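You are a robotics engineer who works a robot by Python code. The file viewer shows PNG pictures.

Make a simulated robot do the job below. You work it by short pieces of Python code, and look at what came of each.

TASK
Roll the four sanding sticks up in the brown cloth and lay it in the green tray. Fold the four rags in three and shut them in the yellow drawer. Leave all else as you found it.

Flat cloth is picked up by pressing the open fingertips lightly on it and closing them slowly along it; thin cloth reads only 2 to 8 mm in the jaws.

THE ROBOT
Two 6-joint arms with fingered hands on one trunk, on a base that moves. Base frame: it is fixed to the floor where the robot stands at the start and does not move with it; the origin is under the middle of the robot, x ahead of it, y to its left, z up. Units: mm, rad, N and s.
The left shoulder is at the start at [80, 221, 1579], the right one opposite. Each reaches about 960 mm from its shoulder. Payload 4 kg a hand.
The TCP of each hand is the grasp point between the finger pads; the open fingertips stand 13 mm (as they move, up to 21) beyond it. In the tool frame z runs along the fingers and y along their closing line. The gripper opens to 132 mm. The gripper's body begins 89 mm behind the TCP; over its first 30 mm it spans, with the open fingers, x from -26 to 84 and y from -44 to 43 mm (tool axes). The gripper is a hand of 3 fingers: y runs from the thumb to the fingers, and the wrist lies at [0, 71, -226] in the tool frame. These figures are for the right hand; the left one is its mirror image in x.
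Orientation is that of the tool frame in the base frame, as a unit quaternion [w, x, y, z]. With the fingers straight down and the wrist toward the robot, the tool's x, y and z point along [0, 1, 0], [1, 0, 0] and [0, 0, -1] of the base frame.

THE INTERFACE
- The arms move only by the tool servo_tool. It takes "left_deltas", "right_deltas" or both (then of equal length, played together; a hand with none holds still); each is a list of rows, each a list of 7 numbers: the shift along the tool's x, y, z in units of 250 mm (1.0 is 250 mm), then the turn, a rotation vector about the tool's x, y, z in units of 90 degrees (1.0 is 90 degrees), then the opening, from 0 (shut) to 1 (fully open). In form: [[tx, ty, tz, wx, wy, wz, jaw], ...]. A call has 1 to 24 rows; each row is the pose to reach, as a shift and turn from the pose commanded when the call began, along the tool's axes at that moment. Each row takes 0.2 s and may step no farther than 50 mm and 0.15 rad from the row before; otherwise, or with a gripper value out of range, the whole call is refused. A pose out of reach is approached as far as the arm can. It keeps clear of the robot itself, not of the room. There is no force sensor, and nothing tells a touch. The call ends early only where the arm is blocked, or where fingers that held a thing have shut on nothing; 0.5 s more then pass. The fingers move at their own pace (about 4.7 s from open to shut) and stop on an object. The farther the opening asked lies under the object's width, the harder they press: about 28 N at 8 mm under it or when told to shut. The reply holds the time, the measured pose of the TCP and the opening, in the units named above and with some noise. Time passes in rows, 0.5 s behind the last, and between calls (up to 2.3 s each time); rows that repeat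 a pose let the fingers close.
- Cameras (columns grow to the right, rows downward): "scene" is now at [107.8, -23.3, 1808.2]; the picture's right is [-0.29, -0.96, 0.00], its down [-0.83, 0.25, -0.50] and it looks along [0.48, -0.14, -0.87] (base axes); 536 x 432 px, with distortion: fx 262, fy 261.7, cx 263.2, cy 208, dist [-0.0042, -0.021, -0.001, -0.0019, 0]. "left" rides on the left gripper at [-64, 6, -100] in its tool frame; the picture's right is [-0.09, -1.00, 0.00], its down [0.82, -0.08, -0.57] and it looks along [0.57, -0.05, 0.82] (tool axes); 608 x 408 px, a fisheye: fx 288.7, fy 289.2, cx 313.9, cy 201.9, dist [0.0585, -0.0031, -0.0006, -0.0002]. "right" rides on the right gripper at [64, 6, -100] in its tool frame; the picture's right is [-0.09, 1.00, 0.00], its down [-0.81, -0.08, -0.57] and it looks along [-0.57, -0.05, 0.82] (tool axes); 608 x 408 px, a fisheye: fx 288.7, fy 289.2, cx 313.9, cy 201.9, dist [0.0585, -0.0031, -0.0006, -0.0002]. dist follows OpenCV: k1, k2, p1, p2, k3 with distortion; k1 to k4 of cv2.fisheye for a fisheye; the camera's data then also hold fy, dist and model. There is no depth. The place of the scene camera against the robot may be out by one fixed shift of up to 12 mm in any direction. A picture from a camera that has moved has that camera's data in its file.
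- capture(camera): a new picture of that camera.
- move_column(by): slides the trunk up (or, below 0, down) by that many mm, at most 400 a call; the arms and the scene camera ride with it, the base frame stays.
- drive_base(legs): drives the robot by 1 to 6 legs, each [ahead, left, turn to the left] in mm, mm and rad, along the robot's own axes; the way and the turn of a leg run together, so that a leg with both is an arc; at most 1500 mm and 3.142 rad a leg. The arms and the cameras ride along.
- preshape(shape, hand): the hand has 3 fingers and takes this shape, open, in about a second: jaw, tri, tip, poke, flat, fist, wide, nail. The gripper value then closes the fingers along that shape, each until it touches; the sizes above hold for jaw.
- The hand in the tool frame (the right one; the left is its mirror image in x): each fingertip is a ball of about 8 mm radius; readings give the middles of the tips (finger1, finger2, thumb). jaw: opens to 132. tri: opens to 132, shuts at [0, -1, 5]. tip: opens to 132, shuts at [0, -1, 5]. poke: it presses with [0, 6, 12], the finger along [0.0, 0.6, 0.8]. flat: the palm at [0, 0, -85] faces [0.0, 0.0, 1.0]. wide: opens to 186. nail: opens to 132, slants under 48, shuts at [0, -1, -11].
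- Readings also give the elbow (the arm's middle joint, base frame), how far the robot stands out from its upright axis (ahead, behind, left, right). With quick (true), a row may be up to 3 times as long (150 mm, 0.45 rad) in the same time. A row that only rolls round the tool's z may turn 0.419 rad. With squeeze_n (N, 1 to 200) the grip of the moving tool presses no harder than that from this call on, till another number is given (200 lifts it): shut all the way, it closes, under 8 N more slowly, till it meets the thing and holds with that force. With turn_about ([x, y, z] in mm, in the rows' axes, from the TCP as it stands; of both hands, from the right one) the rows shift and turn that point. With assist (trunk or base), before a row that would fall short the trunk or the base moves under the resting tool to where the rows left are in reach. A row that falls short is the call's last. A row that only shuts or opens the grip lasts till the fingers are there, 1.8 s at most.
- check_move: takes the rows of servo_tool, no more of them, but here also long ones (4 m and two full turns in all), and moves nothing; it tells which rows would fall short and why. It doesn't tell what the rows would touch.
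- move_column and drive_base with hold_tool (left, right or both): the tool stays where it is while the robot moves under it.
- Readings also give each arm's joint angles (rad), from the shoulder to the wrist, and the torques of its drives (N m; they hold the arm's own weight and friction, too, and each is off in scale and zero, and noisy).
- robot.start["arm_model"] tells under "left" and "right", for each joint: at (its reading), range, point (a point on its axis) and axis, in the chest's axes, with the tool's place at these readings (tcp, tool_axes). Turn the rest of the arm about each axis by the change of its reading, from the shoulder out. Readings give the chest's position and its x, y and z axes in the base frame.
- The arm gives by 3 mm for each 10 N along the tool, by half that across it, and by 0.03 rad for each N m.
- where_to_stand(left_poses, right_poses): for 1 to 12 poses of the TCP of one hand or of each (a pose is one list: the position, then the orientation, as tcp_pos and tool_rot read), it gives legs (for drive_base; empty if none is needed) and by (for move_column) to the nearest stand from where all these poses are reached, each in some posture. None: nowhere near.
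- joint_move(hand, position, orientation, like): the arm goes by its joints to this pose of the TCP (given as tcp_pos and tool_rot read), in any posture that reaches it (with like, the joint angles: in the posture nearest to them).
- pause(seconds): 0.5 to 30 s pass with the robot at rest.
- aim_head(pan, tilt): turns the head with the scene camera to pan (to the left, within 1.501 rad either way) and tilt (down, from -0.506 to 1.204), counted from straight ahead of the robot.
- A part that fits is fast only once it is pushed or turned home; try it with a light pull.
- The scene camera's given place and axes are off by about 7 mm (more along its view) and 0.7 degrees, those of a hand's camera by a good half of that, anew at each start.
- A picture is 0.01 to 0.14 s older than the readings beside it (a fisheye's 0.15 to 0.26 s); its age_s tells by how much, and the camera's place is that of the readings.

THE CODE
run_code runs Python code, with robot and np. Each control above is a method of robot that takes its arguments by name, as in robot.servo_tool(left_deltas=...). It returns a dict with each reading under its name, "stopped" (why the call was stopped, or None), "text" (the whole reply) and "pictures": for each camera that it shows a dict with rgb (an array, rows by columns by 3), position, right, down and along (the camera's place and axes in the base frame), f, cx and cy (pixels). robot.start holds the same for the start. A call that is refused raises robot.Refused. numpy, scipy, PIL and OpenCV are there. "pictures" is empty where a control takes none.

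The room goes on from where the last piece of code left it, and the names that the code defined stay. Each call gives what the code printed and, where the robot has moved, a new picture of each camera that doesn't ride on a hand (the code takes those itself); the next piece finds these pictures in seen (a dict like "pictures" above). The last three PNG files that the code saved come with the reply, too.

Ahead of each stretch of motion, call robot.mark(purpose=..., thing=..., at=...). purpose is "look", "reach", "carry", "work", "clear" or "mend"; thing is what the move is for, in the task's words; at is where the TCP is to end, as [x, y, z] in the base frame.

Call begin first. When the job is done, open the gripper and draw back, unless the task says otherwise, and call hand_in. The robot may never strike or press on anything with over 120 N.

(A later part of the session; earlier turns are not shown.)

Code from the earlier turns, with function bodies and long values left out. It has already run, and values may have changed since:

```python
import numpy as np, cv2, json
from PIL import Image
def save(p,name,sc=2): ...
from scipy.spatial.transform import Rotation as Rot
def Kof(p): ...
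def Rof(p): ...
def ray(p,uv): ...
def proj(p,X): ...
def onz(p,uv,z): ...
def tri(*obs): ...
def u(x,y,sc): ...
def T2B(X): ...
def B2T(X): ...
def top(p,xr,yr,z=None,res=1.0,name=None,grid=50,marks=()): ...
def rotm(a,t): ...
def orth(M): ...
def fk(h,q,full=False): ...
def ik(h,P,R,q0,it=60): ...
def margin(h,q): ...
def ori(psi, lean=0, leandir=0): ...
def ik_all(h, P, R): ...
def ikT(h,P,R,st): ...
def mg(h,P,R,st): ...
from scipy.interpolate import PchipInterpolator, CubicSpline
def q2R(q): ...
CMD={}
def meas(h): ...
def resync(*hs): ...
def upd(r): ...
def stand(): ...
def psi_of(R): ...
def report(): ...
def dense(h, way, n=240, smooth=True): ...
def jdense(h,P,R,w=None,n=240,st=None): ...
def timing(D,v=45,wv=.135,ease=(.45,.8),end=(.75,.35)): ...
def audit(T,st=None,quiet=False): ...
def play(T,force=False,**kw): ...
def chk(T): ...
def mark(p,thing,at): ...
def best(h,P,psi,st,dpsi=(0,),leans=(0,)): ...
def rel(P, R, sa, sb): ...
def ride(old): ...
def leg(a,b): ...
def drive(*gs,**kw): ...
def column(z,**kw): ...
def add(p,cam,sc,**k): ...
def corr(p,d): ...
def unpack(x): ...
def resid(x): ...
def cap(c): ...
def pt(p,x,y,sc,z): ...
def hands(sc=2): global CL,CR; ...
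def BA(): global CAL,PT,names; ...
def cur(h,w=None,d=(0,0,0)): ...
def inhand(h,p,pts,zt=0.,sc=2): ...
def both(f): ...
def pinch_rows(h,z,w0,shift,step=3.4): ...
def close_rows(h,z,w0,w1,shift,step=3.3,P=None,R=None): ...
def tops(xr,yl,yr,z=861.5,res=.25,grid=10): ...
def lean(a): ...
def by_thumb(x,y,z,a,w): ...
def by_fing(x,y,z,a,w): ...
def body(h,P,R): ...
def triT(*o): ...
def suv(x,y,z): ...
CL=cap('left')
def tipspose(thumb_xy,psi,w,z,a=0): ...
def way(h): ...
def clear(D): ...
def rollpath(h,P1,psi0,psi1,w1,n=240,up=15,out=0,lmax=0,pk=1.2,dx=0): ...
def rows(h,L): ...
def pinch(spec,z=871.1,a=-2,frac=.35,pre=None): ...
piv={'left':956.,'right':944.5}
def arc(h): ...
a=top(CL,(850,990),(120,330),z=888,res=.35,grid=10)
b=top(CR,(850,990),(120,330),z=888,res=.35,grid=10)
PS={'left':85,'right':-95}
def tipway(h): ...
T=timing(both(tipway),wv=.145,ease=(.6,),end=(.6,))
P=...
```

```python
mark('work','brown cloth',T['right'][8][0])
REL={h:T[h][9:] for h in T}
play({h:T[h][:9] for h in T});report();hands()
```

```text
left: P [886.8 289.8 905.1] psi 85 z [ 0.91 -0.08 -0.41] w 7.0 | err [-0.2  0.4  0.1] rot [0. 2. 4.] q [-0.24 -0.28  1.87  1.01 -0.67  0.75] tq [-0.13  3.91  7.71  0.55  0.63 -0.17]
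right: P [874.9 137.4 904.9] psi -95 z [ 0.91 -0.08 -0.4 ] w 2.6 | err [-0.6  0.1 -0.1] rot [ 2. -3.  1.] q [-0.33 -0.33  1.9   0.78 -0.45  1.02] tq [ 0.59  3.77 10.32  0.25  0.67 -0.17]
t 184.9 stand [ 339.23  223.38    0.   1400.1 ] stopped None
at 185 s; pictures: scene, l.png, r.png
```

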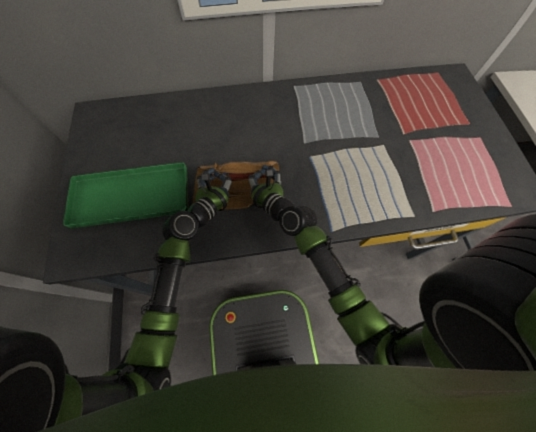

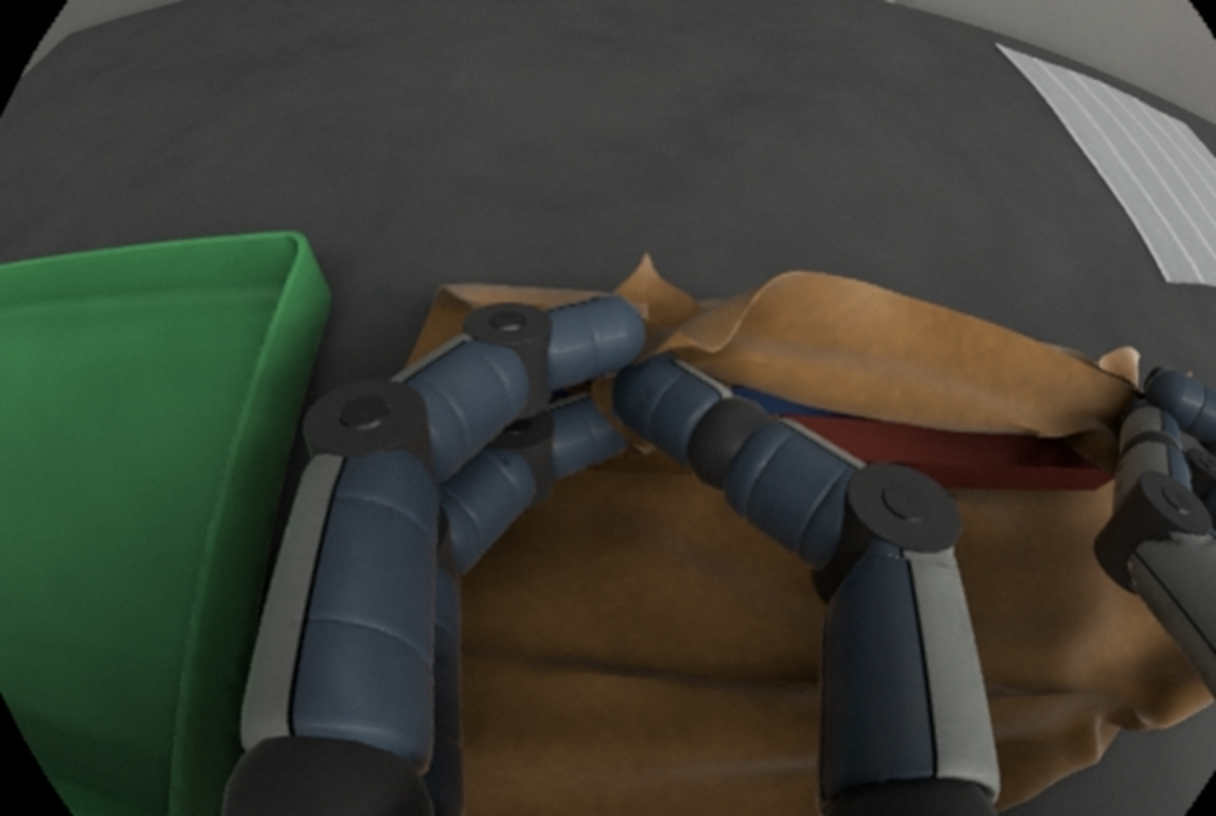

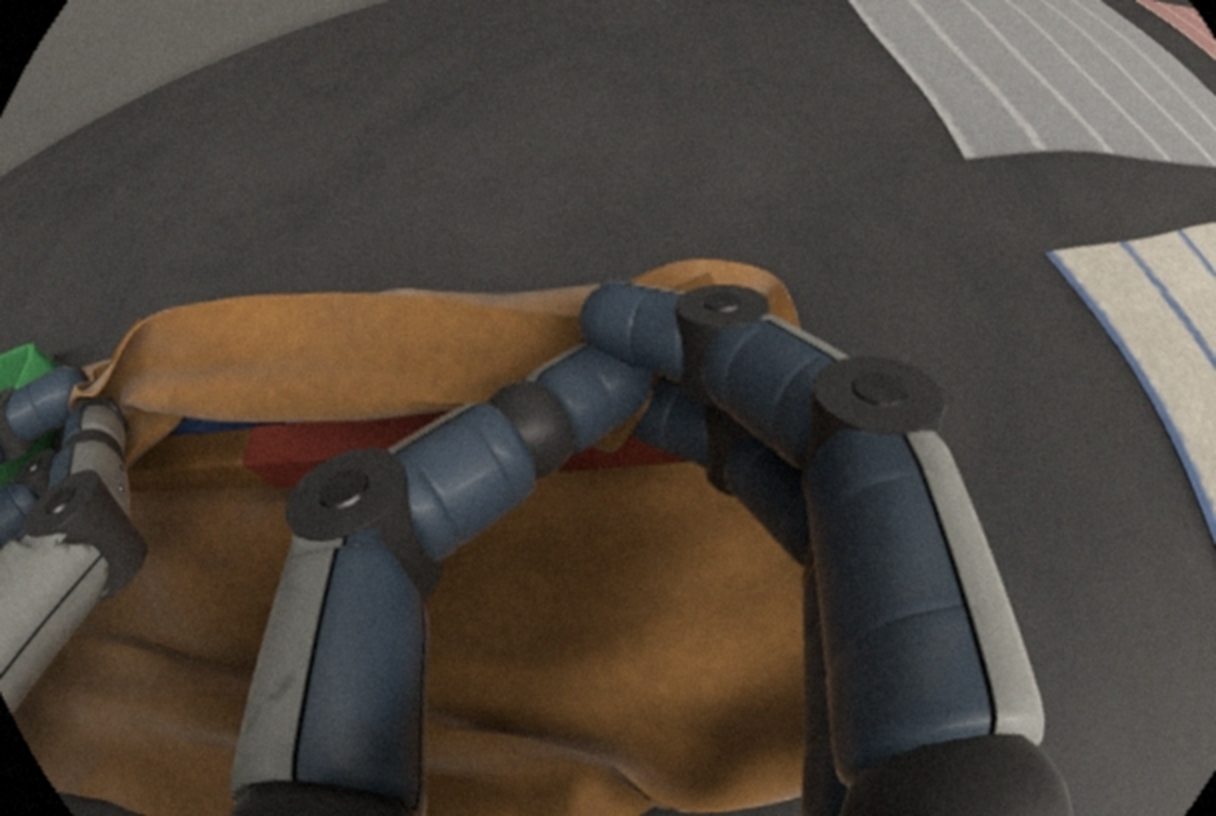

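```python
print(triT((CL,u(785,273,2)),(CR,u(165,310,2))))
print('red joint bottom',pt(CR,283,486,2,862),'top',pt(CR,246,462,2,879),'red right end',pt(CL,1095,488,2,862), pt(CR,690,463,2,862))
def epi(pa,uva,pb,name):
    im=cv2.resize(pb['rgb'],None,fx=2,fy=2,interpolation=cv2.INTER_CUBIC)
    for uv in uva:
        for z in range(880,931,10):
            X=onz(pa,u(*uv,2),z);q=proj(pb,X)[0]*2+.5
            cv2.circle(im,(int(q[0]),int(q[1])),2,(0,255,255),-1);cv2.putText(im,str(z),(int(q[0])+3,int(q[1])),0,.35,(255,255,0),1)
    Image.fromarray(im[200:560,0:700]).resize((1400,720)).save(name)
epi(CL,[(850,278),(1000,325),(900,418)],CR,'e.png')
for uv,z in(((850,278),910),((1000,325),905),((900,418),892)): print(pt(CL,*uv,2,z))
```

```text
(array([909.77, 255.18, 917.95]), array([1.3, 1.3]))
red joint bottom [883.99 246.28 862.  ] top [884.22 248.04 879.  ] red right end [871.35 119.82 862.  ] [872.94 123.05 862.  ]
[915.29 233.9  910.  ]
[906.98 185.06 905.  ]
[884.76 220.03 892.  ]
at 185 s; pictures: e.png
```

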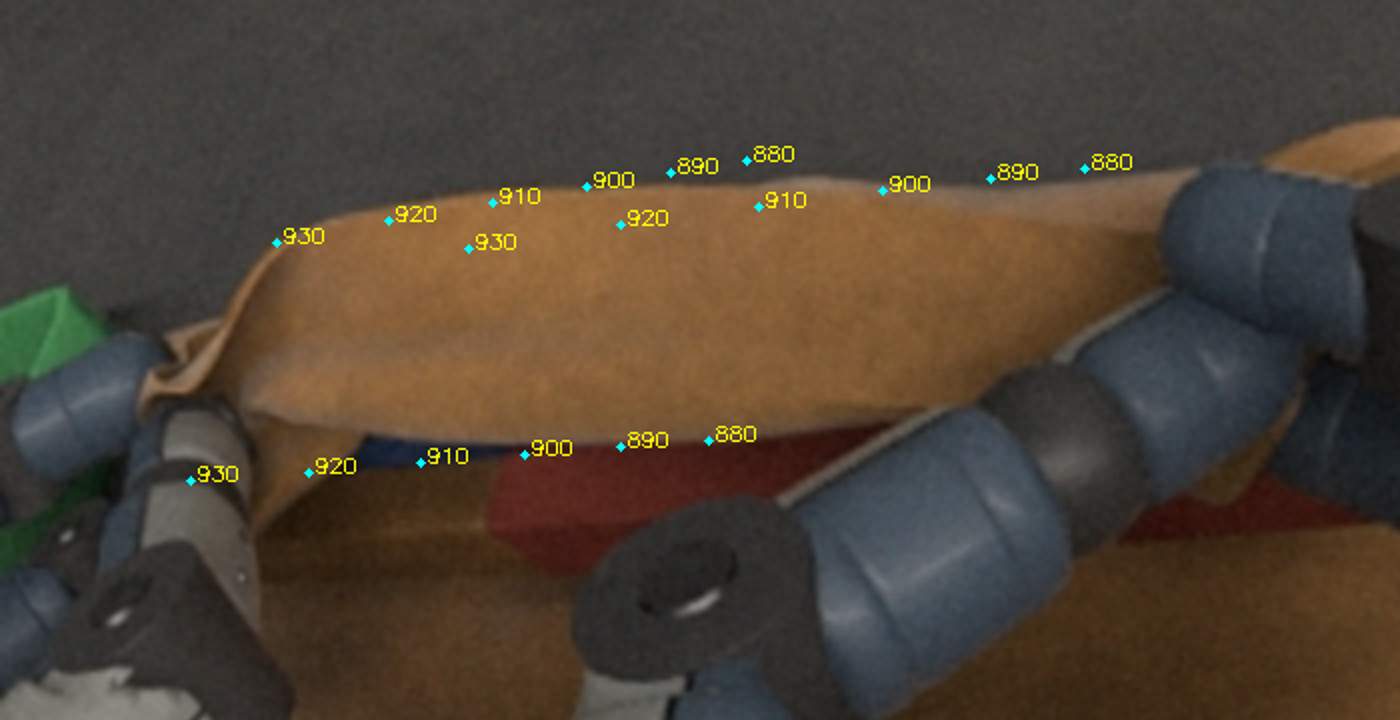

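```python
h='left';P0,R0,_=CMD[h]
L=[(P0,R0,18),(P0-R0[:,2]*4+[0,1,1],R0,25)]
sv=CMD[h];CMD[h]=list(L[-1])
Rv=ori(85,8,-5)
D=dense(h,[(P0+[-14,2,16],ori(85,56,-5),34,1.3),([885,280,944],ori(85,36,-5),46,3.6),([930,272,944],ori(85,16,-5),52,6),([951,268,915],Rv,54,7.6),([950,268,898],Rv,54,8.6)])
L+=timing({h:D},v=28,wv=.145,ease=(.6,),end=(.7,.4))[h];CMD[h]=sv
T={h:L};audit(T);mark('reach','brown cloth',L[-1][0])
play(T);report();hands()
```

```text
left 12 rows; margin 0.38 at 9 [-0.2   0.38  1.54  0.67 -1.63  1.76] max joint step 0.23 elbow min 1.44
left: P [949.3 267.9 898.1] psi 85 z [ 0.14 -0.01 -0.99] w 53.0 | err [-0.7 -0.1  0.1] rot [ 2. -1. -4.] q [-0.2   0.38  1.46  0.68 -1.6   1.74] tq [ 0.66 15.64  6.9   0.61  0.4  -0.08]
right: P [875.  137.2 905. ] psi -95 z [ 0.91 -0.08 -0.41] w 2.6 | err [-0.5 -0.2  0. ] rot [ 3. -1. -1.] q [-0.33 -0.33  1.9   0.78 -0.45  1.02] tq [ 0.04  4.63 10.44  0.26  0.51 -0.27]
t 188.7 stand [ 340.4   223.15    0.   1400.1 ] stopped None
at 189 s; pictures: scene, l.png, r.png
```

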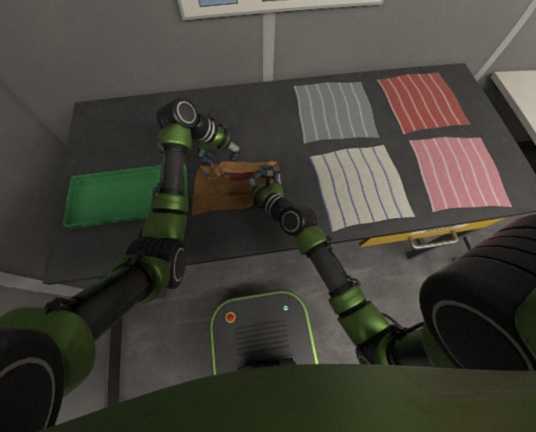

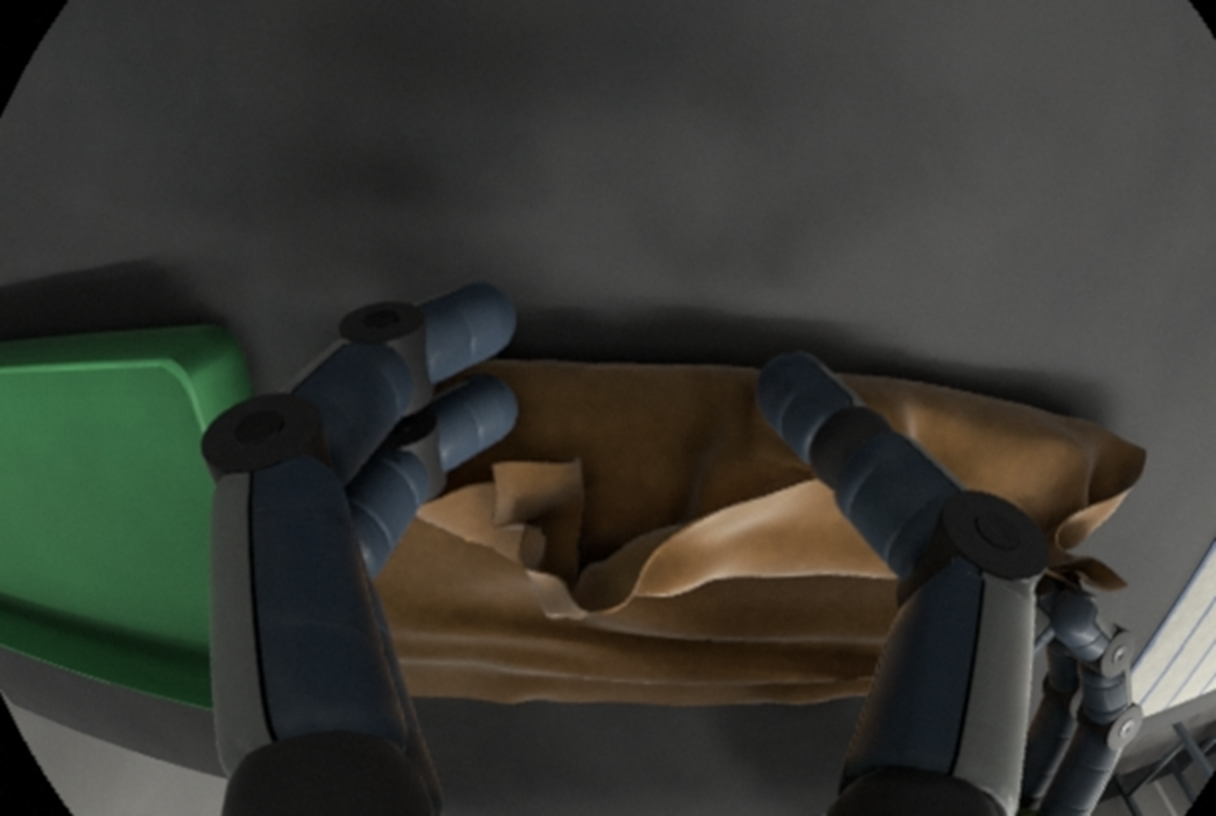

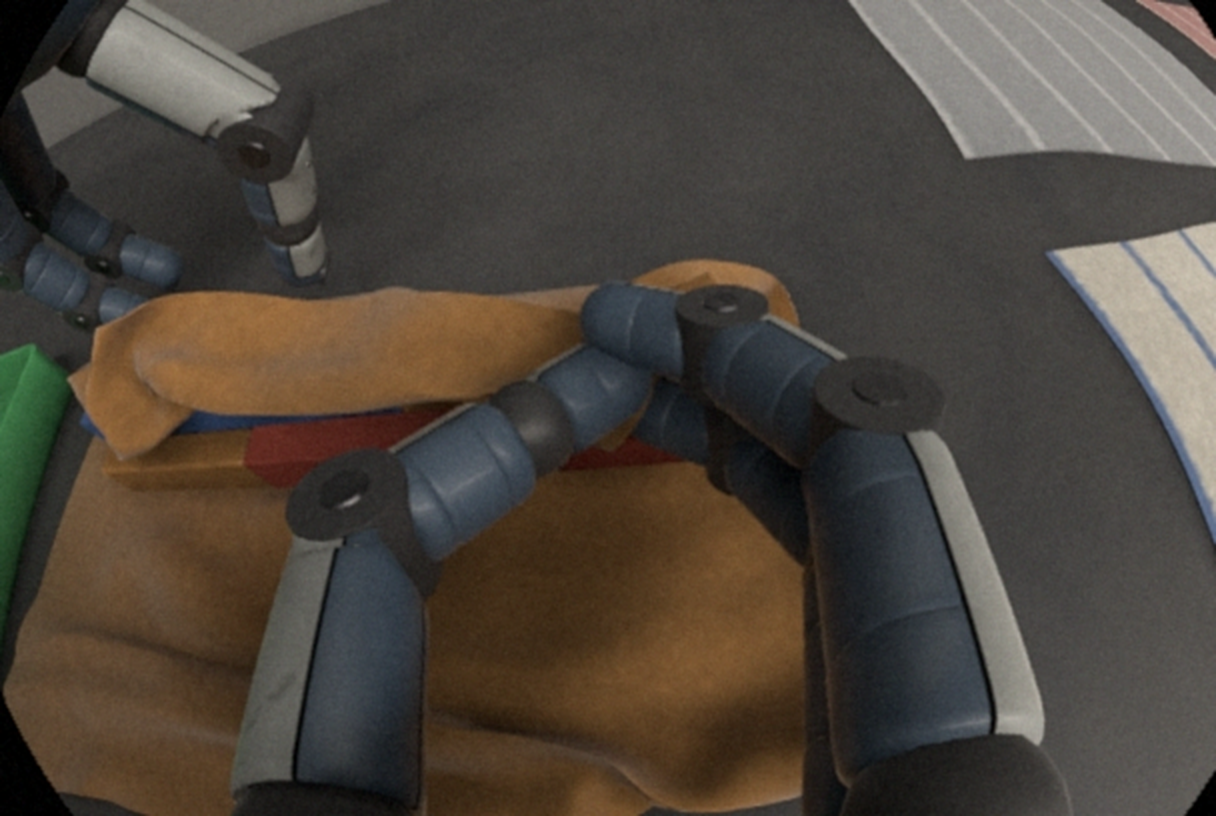

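```python
h='left'
D=dense(h,[([935,268,901],None,54),([912,269,903.5],None,54),([885,271,903],None,54),([866,274,896],None,54),([855,276,886],None,54)])
T=timing({h:D},v=13,ease=(.6,),end=(.7,));mark('work','brown cloth',T[h][-1][0])
play(T);report();hands()
```

```text
left: P [854.5 275.5 888.9] psi 85 z [ 0.14 -0.01 -0.99] w 53.6 | err [-0.5 -0.5  2.9] rot [-0. -5. -4.] q [-0.23  0.13  1.78  0.67 -1.64  1.8 ] tq [0.88 8.38 5.28 0.31 0.06 0.07]
right: P [874.8 137.2 905.1] psi -95 z [ 0.91 -0.08 -0.41] w 2.3 | err [-0.7 -0.1  0.1] rot [ 3. -1. -1.] q [-0.33 -0.33  1.9   0.78 -0.45  1.02] tq [ 0.28  4.05 10.52  0.14  0.55 -0.16]
t 190.9 stand [ 339.26  223.07    0.   1400.2 ] stopped None
at 192 s; pictures: scene, l.png, r.png
```

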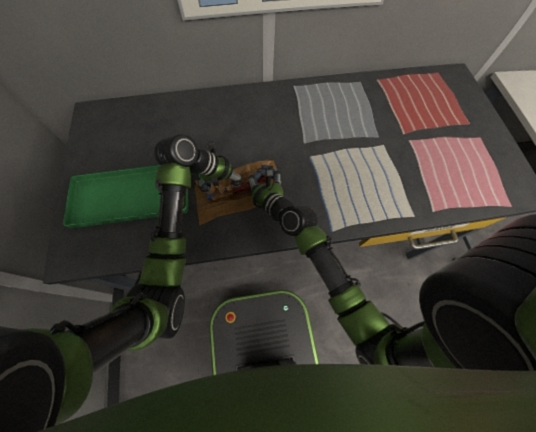

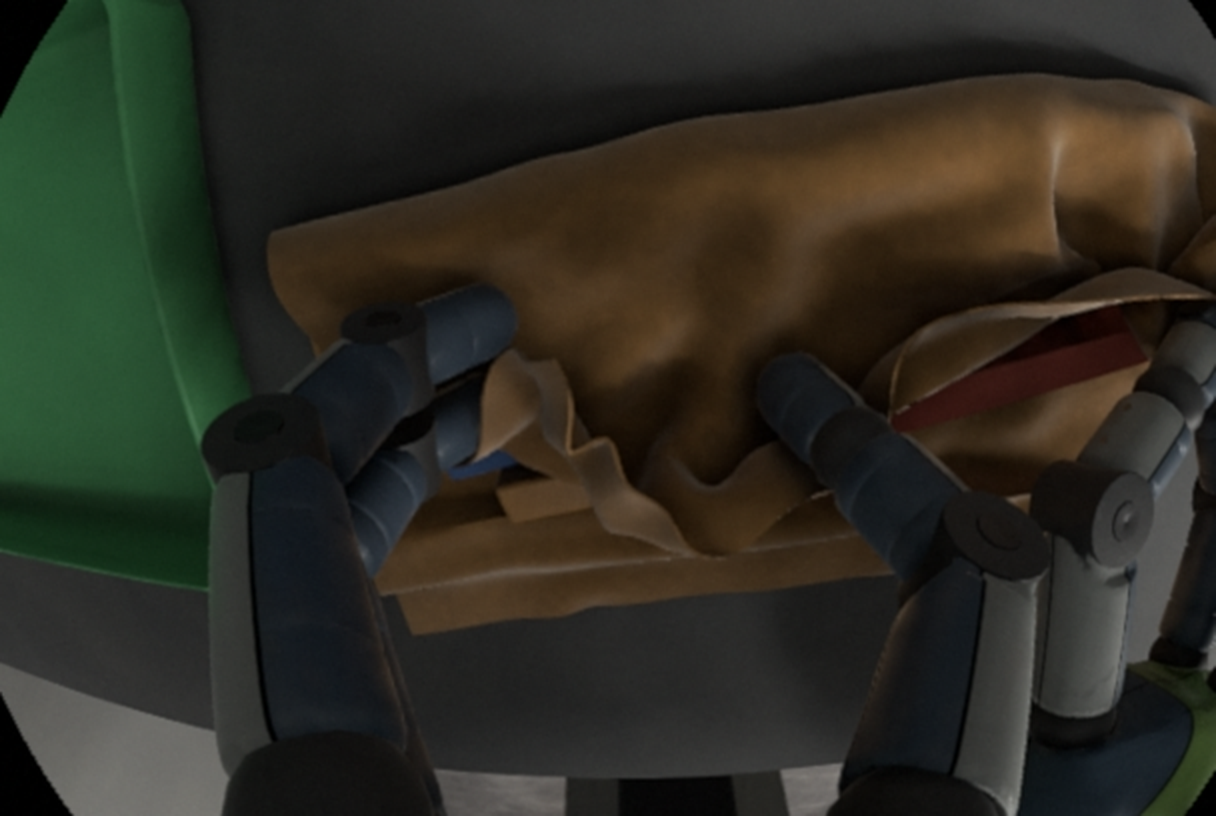

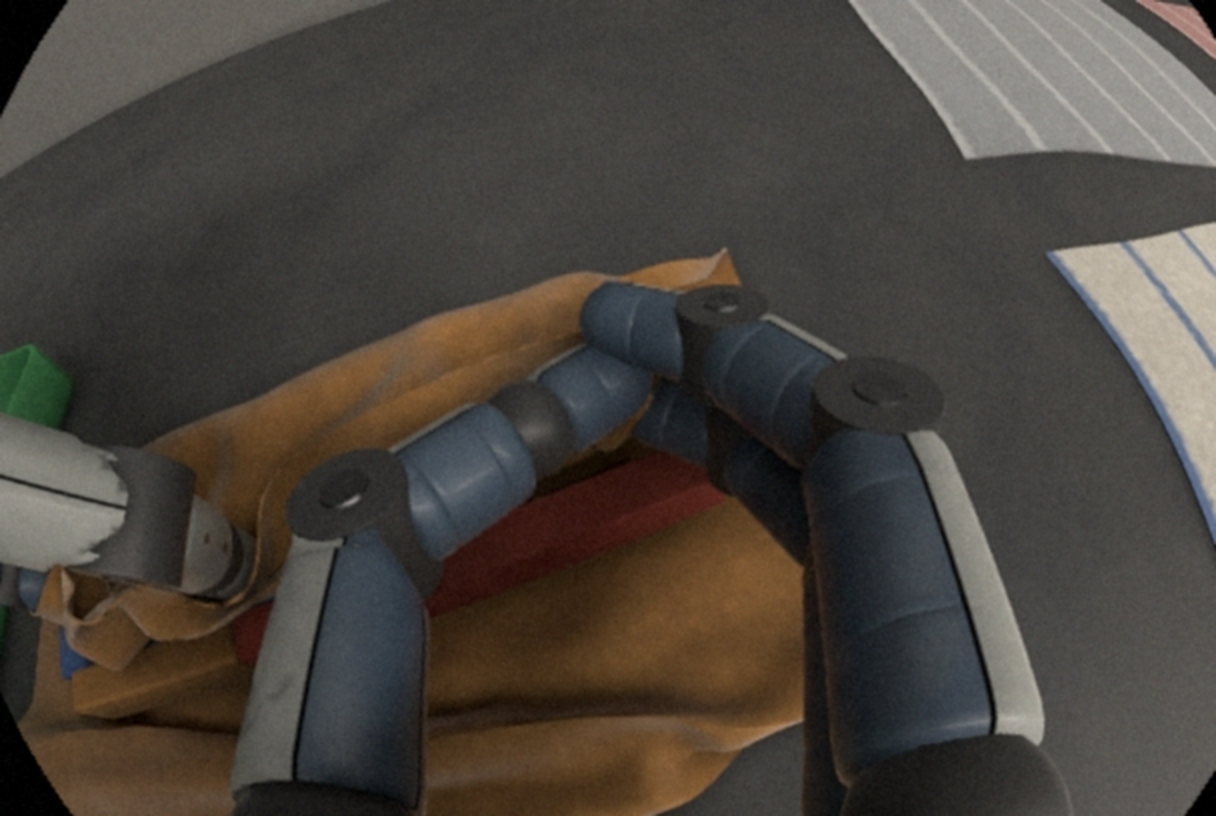

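```python
a=top(CL,(720,960),(160,400),z=866,res=.4,grid=10);b=top(CR,(720,960),(70,310),z=866,res=.4,grid=10);Image.fromarray(np.hstack([a,b])).save('t1.png')
P=cap('scene');top(P,(700,1000),(0,450),z=868,res=0.5,name='t.png',grid=50)
print('red near-bottom',pt(CR,92,718,2,862),pt(CR,245,665,2,862),pt(CR,430,615,2,862),pt(CR,722,503,2,862))
print('red near-top',pt(CR,75,706,2,879),pt(CR,430,592,2,879))
print('blue near top',pt(CR,62,676,2,887),pt(CR,62,676,2,875))
```

```text
red near-bottom [809.39 320.75 862.  ] [829.34 253.37 862.  ] [841.06 194.85 862.  ] [860.39 116.7  862.  ]
red near-top [811.98 307.4  879.  ] [842.52 187.57 879.  ]
blue near top [819.63 304.51 887.  ] [820.76 322.17 875.  ]
at 195 s; pictures: t1.png, t.png
```

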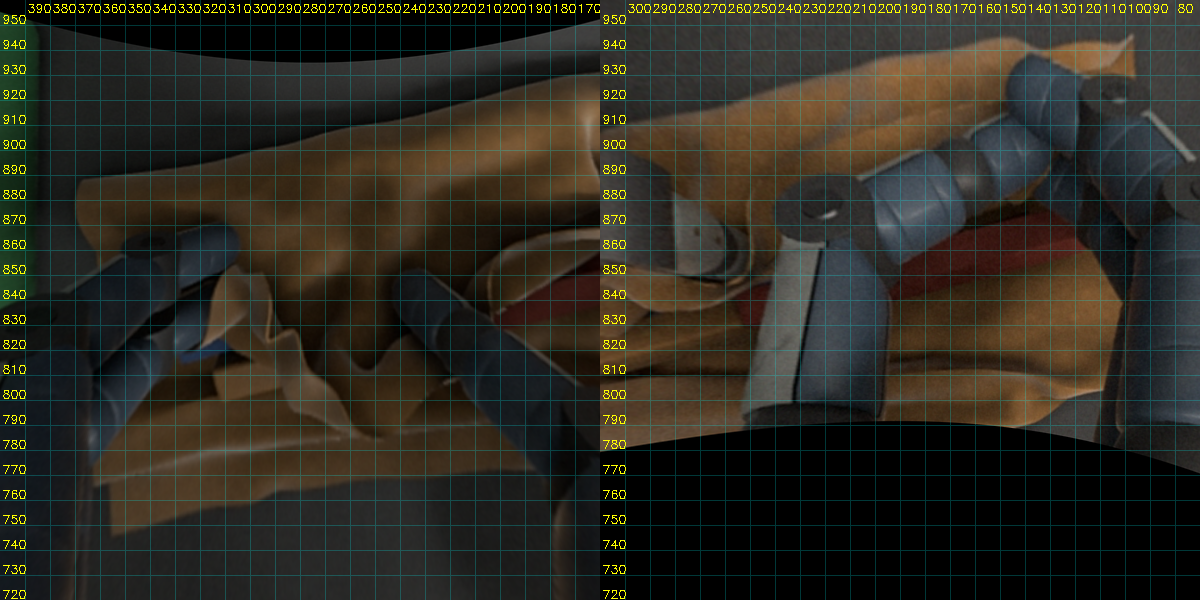

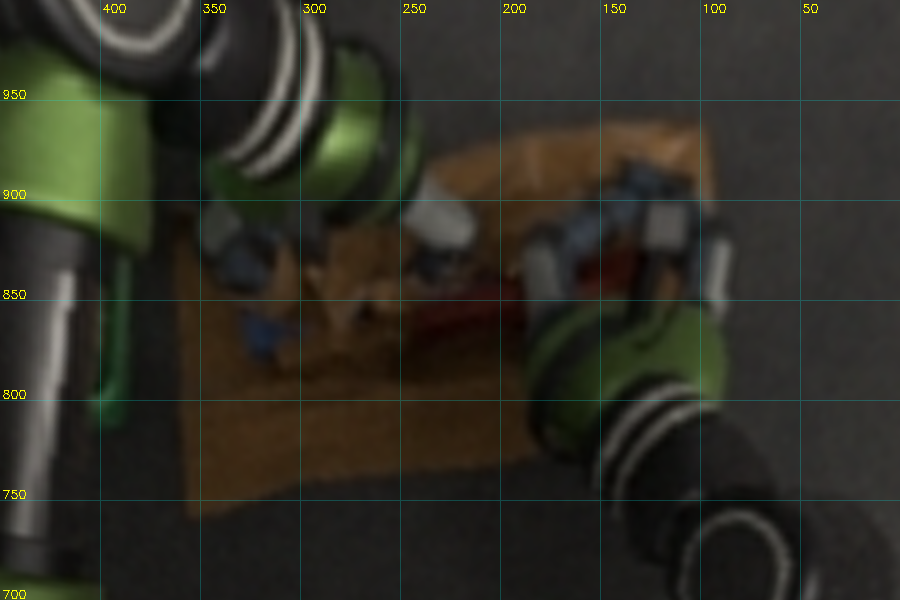

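```python
def crop(p,x0,y0,x1,y1,k=8,g=1.0):
    im=p['rgb'][y0//2:y1//2,x0//2:x1//2].astype(np.float32)/255
    return (np.clip(cv2.resize(im,None,fx=k,fy=k,interpolation=cv2.INTER_CUBIC),0,1)**g*255).astype(np.uint8)
Image.fromarray(np.hstack([crop(CL,400,340,640,580,5,.6),crop(CR,0,520,240,760,5,.6)])).save('c1.png')
Image.fromarray(np.hstack([crop(CL,940,220,1180,460,5,.6),crop(CR,520,340,760,580,5,.6)])).save('c2.png')
print(triT((CL,u(512,522,2)),(CR,u(75,706,2))),triT((CL,u(452,477,2)),(CR,u(62,676,2))))
```

```text
(array([811.42, 307.66, 879.65]), array([0.9, 0.9])) (array([820.82, 324.53, 873.52]), array([0.1, 0.1]))
at 195 s; pictures: c1.png, c2.png
```

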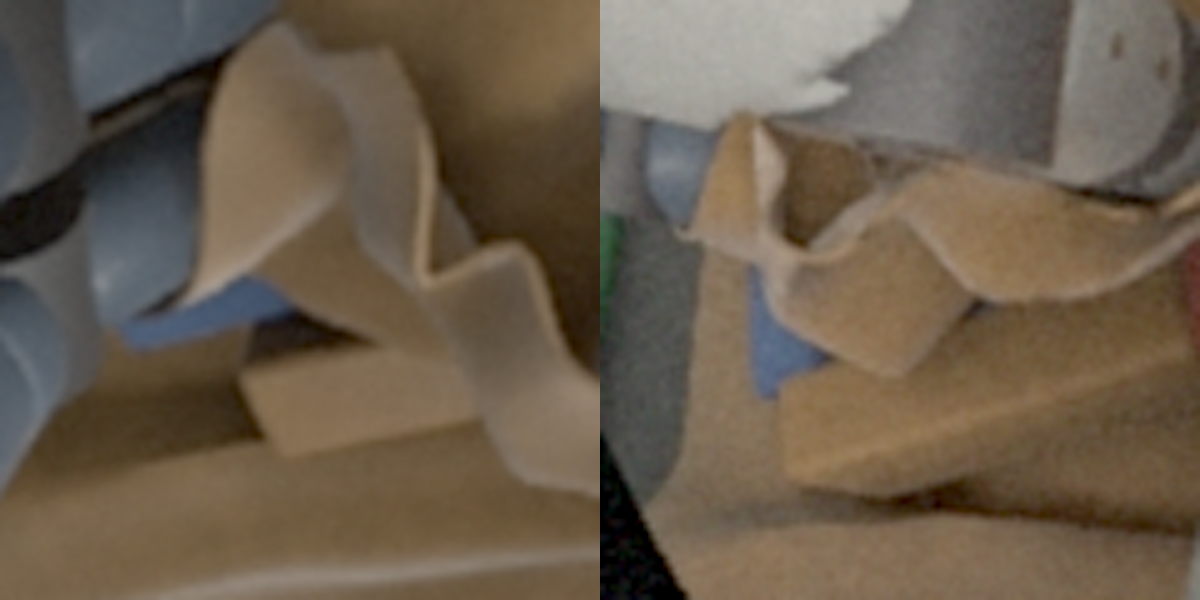

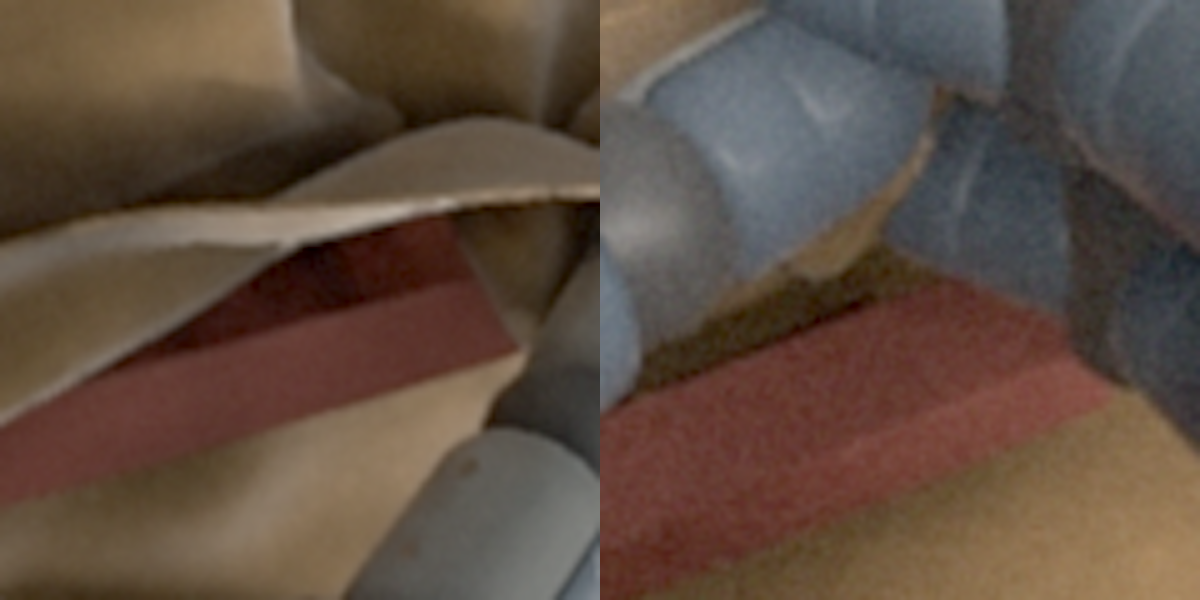

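```python
D={'left':dense('left',[([855,276,905],None,54,1),([845,277,930],None,54,2),([800,275,932],ori(95,15,5),54,4),([792,272,925],ori(98,18,8),54,5)]),
   'right':dense('right',[(None,None,0,1.2),([888,138,920],ori(-92,55,-2),0,2.4),([915,142,934],ori(-88,35,2),0,3.8),([940,146,932],ori(-85,20,5),0,5)])}
T=timing(D,v=25,wv=.145,ease=(.6,),end=(.7,.4));audit(T);mark('mend','sanding sticks',T['right'][-1][0])
play(T);report();hands()
```

```text
left 9 rows; margin 0.30 at 2 [-0.24  0.12  1.92  0.67 -1.71  1.9 ] max joint step 0.07 elbow min 1.79
right 9 rows; margin 0.43 at 8 [-0.14  0.24  1.72  0.68 -1.58  1.64] max joint step 0.22 elbow min 1.72
left: P [791.3 272.1 925.2] psi 98 z [ 0.31  0.05 -0.95] w 53.3 | err [-0.7  0.1  0.2] rot [ 4. -2. -1.] q [-0.37 -0.13  2.16  0.46 -1.43  2.04] tq [-0.05  6.89  7.    0.35  0.66 -0.02]
right: P [938.9 146.1 932.4] psi -85 z [ 0.34  0.03 -0.94] w 2.1 | err [-1.1  0.1  0.4] rot [ 1. -2.  1.] q [-0.15  0.23  1.75  0.68 -1.58  1.65] tq [-0.06 15.37  9.07  0.58  0.42 -0.11]
t 197.6 stand [ 340.34  223.36    0.   1400.1 ] stopped None
at 198 s; pictures: scene, l.png, r.png
```

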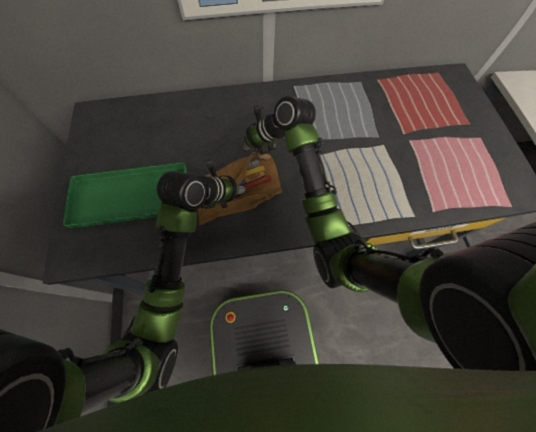

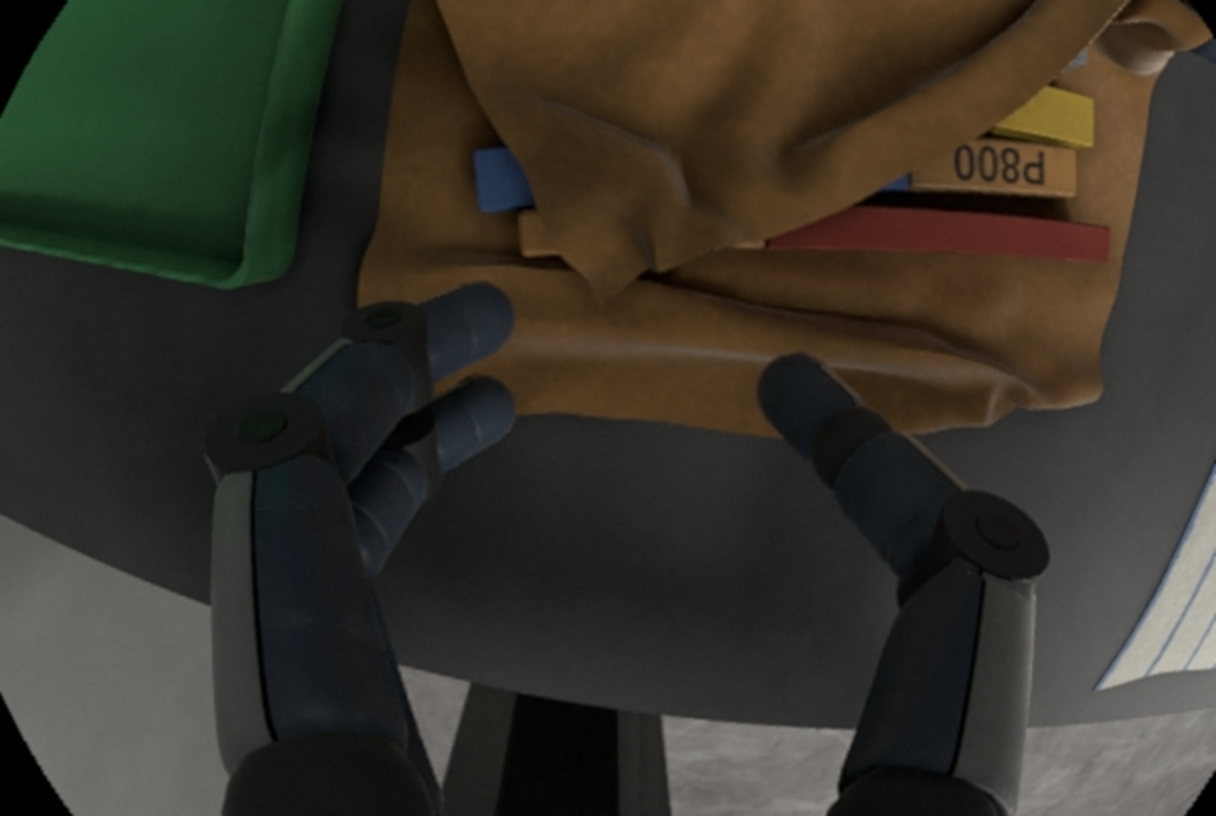

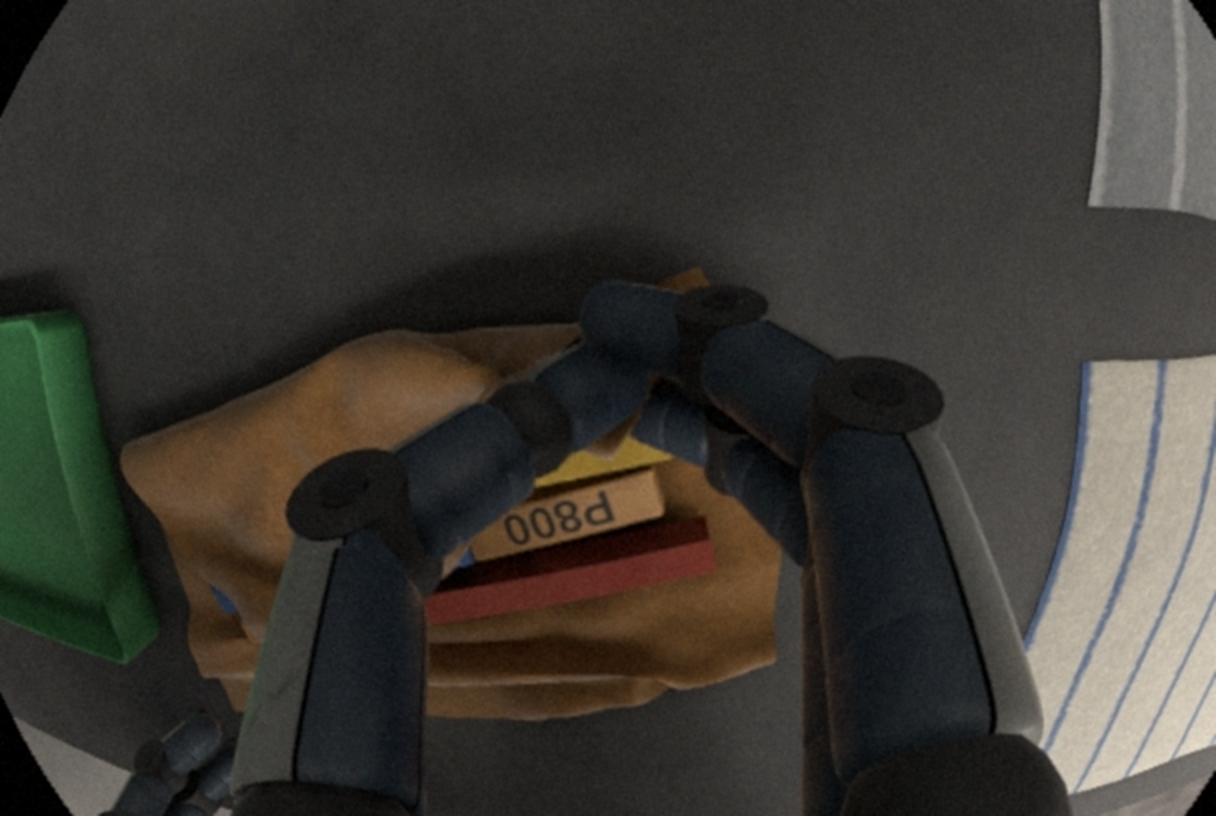

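```python
top(CL,(720,960),(80,400),z=874,res=.3,grid=10,name='t1.png')
print('red top near/far right',pt(CL,1107,261,2,879),pt(CL,1109,227,2,879),'left',pt(CL,522,255,2,879))
print('blue top right',pt(CL,1075,191,2,874.5),pt(CL,1076,148,2,874.5),'left',pt(CL,481,211,2,874.5),pt(CL,473,152,2,874.5))
print('yellow top right',pt(CL,1092,140,2,874.5),pt(CL,1093,97,2,874.5),pt(CL,992,131,2,874.5),'grey',pt(CL,1087,64,2,874.5))
print(triT((CL,u(1107,261,2)),(CR,u(716,570,2))),triT((CL,u(1075,191,2)),(CR,u(665,516,2))))
```

```text
red top near/far right [860.72 114.02 879.  ] [872.37 117.3  879.  ] left [809.45 307.28 879.  ]
blue top right [879.77 133.51 874.5 ] [894.45 137.22 874.5 ] left [819.4  322.27 874.5 ] [835.8 328.  874.5]
yellow top right [900.35 130.41 874.5 ] [915.77 133.53 874.5 ] [885.88 173.8  874.5 ] grey [926.46 138.77 874.5 ]
(array([861.14, 115.83, 879.61]), array([1.1, 1.1])) (array([879.78, 133.87, 874.73]), array([0.2, 0.2]))
at 198 s; pictures: t1.png
```

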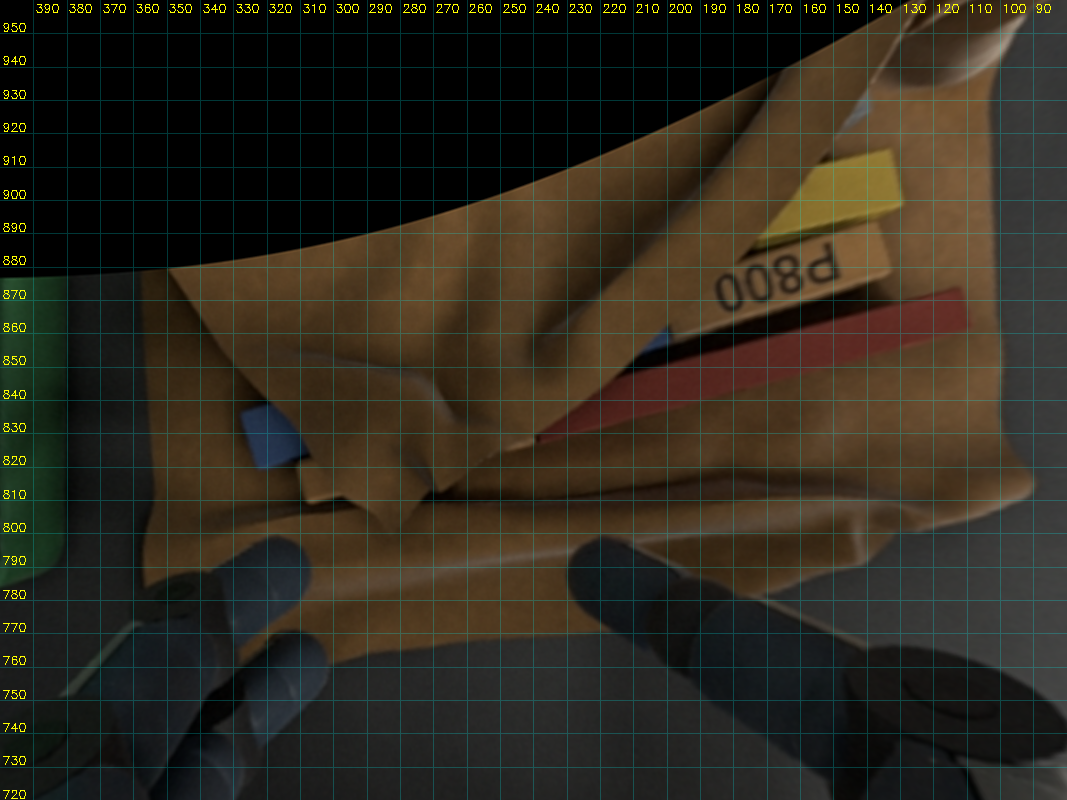

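```python
def rollpath2(h,P1,psi0,psi1,leans,w1,n=240,up=15,out=0,dx=0,ld=0,ey=1.):
    # leans: list of (s,deg); wrist goes nearly straight
    P0,R0,w0=CMD[h];s=np.linspace(0,1,n);sg=1 if h=='left' else -1
    la=PchipInterpolator(*np.array(leans,float).T)(s)
    Rs=np.array([ori(psi0+(psi1-psi0)*x,l,ld) for x,l in zip(s,la)])
    e0=Rot.from_matrix(R0@Rs[0].T).as_rotvec();Rs=np.array([Rot.from_rotvec(e0*(1-x)**2).as_matrix()@R for x,R in zip(s,Rs)])
    wr=np.array([0,71,-226.]);W0=P0+R0@wr;W1=np.array(P1)+Rs[-1]@wr
    W=W0+(W1-W0)*np.c_[s,s**ey,s]+np.sin(np.pi*s)[:,None]*np.array([dx,sg*out,up])
    return W-Rs@wr,Rs,np.linspace(w0,w1,n)
st=stand()
D={'left':rollpath2('left',(858,186,922),98,-163,[(0,18),(.3,48),(.6,36),(1,0)],48,up=12,dx=0,ld=8,ey=1.6),
   'right':dense('right',[([965,154,925],ori(-82,8,8),0,1),([980,160,912],ori(-80,-3,10),0,2),(None,None,None,4)])}
print([[round(float(mg(h,D[h][0][i],D[h][1][i],st)),2) for i in range(0,240,20)] for h in D]);clear(D)
a=body('left',D['left'][0][-1],D['left'][1][-1]);b=body('right',D['right'][0][-1],D['right'][1][-1]);print(np.round(a),np.round(b),np.linalg.norm(a[:,None]-b[None],axis=2).min())
T=timing(D,v=60,wv=.25,ease=(.4,.75),end=(.7,.4,.2));audit(T);chk(T)
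```

```text
[[0.42, 0.43, 0.37, 0.23, 0.08, -0.06, -0.12, -0.1, 0.01, 0.15, 0.29, 0.41], [0.43, 0.38, 0.34, 0.3, 0.29, 0.27, 0.26, 0.26, 0.26, 0.26, 0.26, 0.26]]
0 [792. 272. 925.] [940. 146. 932.] [ 0.31  0.04 -0.95] 135 (np.int64(3), np.int64(3)) 307
20 [822. 277. 937.] [950. 149. 930.] [ 0.51  0.07 -0.86] 131 (np.int64(1), np.int64(3)) 312
40 [844. 288. 945.] [958. 152. 928.] [ 0.65  0.09 -0.75] 131 (np.int64(1), np.int64(3)) 315
60 [856. 302. 949.] [965. 154. 925.] [ 0.72  0.1  -0.68] 133 (np.int64(0), np.int64(3)) 316
80 [858. 317. 949.] [972. 157. 920.] [ 0.73  0.1  -0.67] 136 (np.int64(0), np.int64(3)) 316
100 [855. 330. 949.] [978. 159. 915.] [ 0.71  0.1  -0.7 ] 142 (np.int64(0), np.int64(3)) 315
120 [853. 338. 951.] [980. 160. 912.] [ 0.66  0.09 -0.75] 144 (np.int64(0), np.int64(3)) 313
140 [858. 339. 956.] [980. 160. 912.] [ 0.59  0.08 -0.8 ] 140 (np.int64(0), np.int64(3)) 299
160 [867. 330. 960.] [980. 160. 912.] [ 0.52  0.07 -0.85] 130 (np.int64(0), np.int64(3)) 284
180 [875. 310. 959.] [980. 160. 912.] [ 0.42  0.06 -0.9 ] 119 (np.int64(0), np.int64(3)) 269
200 [880. 277. 951.] [980. 160. 912.] [ 0.3   0.04 -0.95] 114 (np.int64(0), np.int64(3)) 254
220 [875. 234. 937.] [980. 160. 912.] [ 0.16  0.02 -0.99] 86 (np.int64(1), np.int64(3)) 240
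[[ 829.  177.  917.]
 [ 887.  195.  917.]
 [ 805.  170.  967.]
 [ 911.  202.  967.]
 [ 832.  251. 1022.]
 [ 858.  186. 1032.]
 [ 790.  165. 1148.]] [[ 985.  130.  907.]
 [ 975.  189.  907.]
 [ 992.  106.  957.]
 [ 973.  215.  957.]
 [1055.  167. 1008.]
 [ 986.  161. 1022.]
 [1004.   92. 1138.]] 64.20793885622459
left 22 rows; margin -0.13 at 10 [-0.47  0.05  2.01 -0.59 -2.13 -0.32] max joint step 0.27 elbow min 1.70
right 22 rows; margin 0.26 at 10 [-0.15  0.62  1.11  0.71 -1.75  1.69] max joint step 0.08 elbow min 1.11
left hand would fall short: row 9, 10, 11, 12, 13, 14, 15 (row 9: joint 5 at its end (1 is at the shoulder); short by 4.0 mm and 0.122 rad; another posture of the arm reaches the last pose; with assist the robot looks for a place from which the rows are in reach)
left fingertips at the last pose, as now bent (base frame): [[768.0, 345.0, 916.0], [779.0, 324.0, 917.0], [836.0, 368.0, 918.0]]
right fingertips at the last pose, as now bent (base frame): [[941.0, 351.0, 910.0], [921.0, 338.0, 909.0], [929.0, 351.0, 913.0]]
at 198 s; pictures: scene
```

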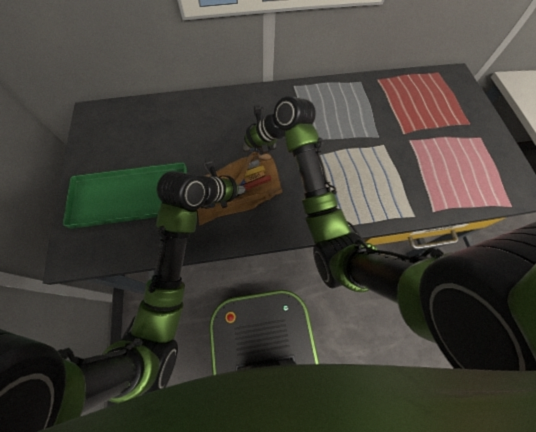

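```python
D['left']=rollpath2('left',(858,186,922),98,-163,[(0,18),(.35,58),(.62,48),(1,0)],48,up=-22,dx=0,ld=4,ey=1.6)
print([round(float(mg('left',D['left'][0][i],D['left'][1][i],st)),2) for i in range(0,240,20)]);clear(D)
T=timing(D,v=60,wv=.26,ease=(.4,.75),end=(.7,.4,.2))
zmin=min(body('left',p[0],p[1])[:,2].min() for p in T['left']);print(len(T['left']),zmin)
r=robot.check_move(**{h+'_deltas':rows(h,L) for h,L in T.items()});print(r['text'][:200])
if audit(T) and r['text'].startswith('every') and zmin>905 and len(T['left'])<=24:
    mark('mend','sanding sticks',T['left'][-1][0]);play(T,quick=True);report();hands()
    top(CL,(760,1000),(80,380),z=874,res=.3,grid=10,name='t1.png')
```

```text
[0.42, 0.45, 0.48, 0.43, 0.34, 0.24, 0.17, 0.17, 0.23, 0.32, 0.42, 0.49]
0 [792. 272. 925.] [940. 146. 932.] [ 0.31  0.04 -0.95] 135 (np.int64(3), np.int64(3)) 307
20 [830. 273. 933.] [950. 149. 930.] [ 0.55  0.06 -0.83] 123 (np.int64(1), np.int64(3)) 312
40 [860. 281. 939.] [958. 152. 928.] [ 0.71  0.06 -0.7 ] 116 (np.int64(1), np.int64(3)) 315
60 [881. 293. 943.] [965. 154. 925.] [ 0.81  0.07 -0.58] 114 (np.int64(0), np.int64(3)) 317
80 [893. 308. 944.] [972. 157. 920.] [ 0.84  0.07 -0.53] 113 (np.int64(0), np.int64(3)) 317
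100 [896. 322. 942.] [978. 159. 915.] [ 0.84  0.06 -0.54] 114 (np.int64(0), np.int64(3)) 316
120 [898. 331. 944.] [980. 160. 912.] [ 0.81  0.06 -0.59] 114 (np.int64(0), np.int64(3)) 313
140 [903. 333. 950.] [980. 160. 912.] [ 0.76  0.06 -0.64] 109 (np.int64(0), np.int64(3)) 299
160 [910. 325. 958.] [980. 160. 912.] [ 0.7   0.05 -0.71] 98 (np.int64(0), np.int64(3)) 284
180 [913. 306. 959.] [980. 160. 912.] [ 0.6   0.04 -0.8 ] 86 (np.int64(0), np.int64(3)) 269
200 [909. 275. 951.] [980. 160. 912.] [ 0.44  0.03 -0.9 ] 85 (np.int64(0), np.int64(3)) 254
220 [891. 233. 936.] [980. 160. 912.] [ 0.23  0.02 -0.97] 71 (np.int64(1), np.int64(3)) 239
22 914.7547896410038
every row is in reach
left fingertips at the last pose, as now bent (base frame): [[768.0, 345.0, 916.0], [779.0, 324.0, 917.0], [836.0, 368.0, 918.0]]
right fingertips at the last pose, as now bent (
left 22 rows; margin 0.16 at 10 [-0.47  0.03  1.93 -0.61 -1.84 -0.21] max joint step 0.25 elbow min 1.70
right 22 rows; margin 0.26 at 10 [-0.15  0.62  1.11  0.71 -1.75  1.69] max joint step 0.08 elbow min 1.11
left: P [857.4 185.9 922. ] psi -163 z [-0.  0. -1.] w 48.6 | err [-0.6 -0.1  0. ] rot [ 1.  1. -3.] q [-0.65  0.26  1.72 -0.55 -1.52 -2.31] tq [ 0.99 14.11  6.72 -0.22  0.3  -0.06]
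right: P [979.3 159.9 912.4] psi -80 z [-0.05 -0.01 -1.  ] w 2.1 | err [-0.7 -0.1  0.4] rot [-0.  1.  0.] q [-0.15  0.61  1.15  0.71 -1.76  1.71] tq [ 0.03 21.24  9.31  0.69  0.11  0.  ]
t 202.4 stand [ 341.77  222.87    0.   1400.1 ] stopped None
at 202 s; pictures: scene, l.png, r.png, t1.png
```

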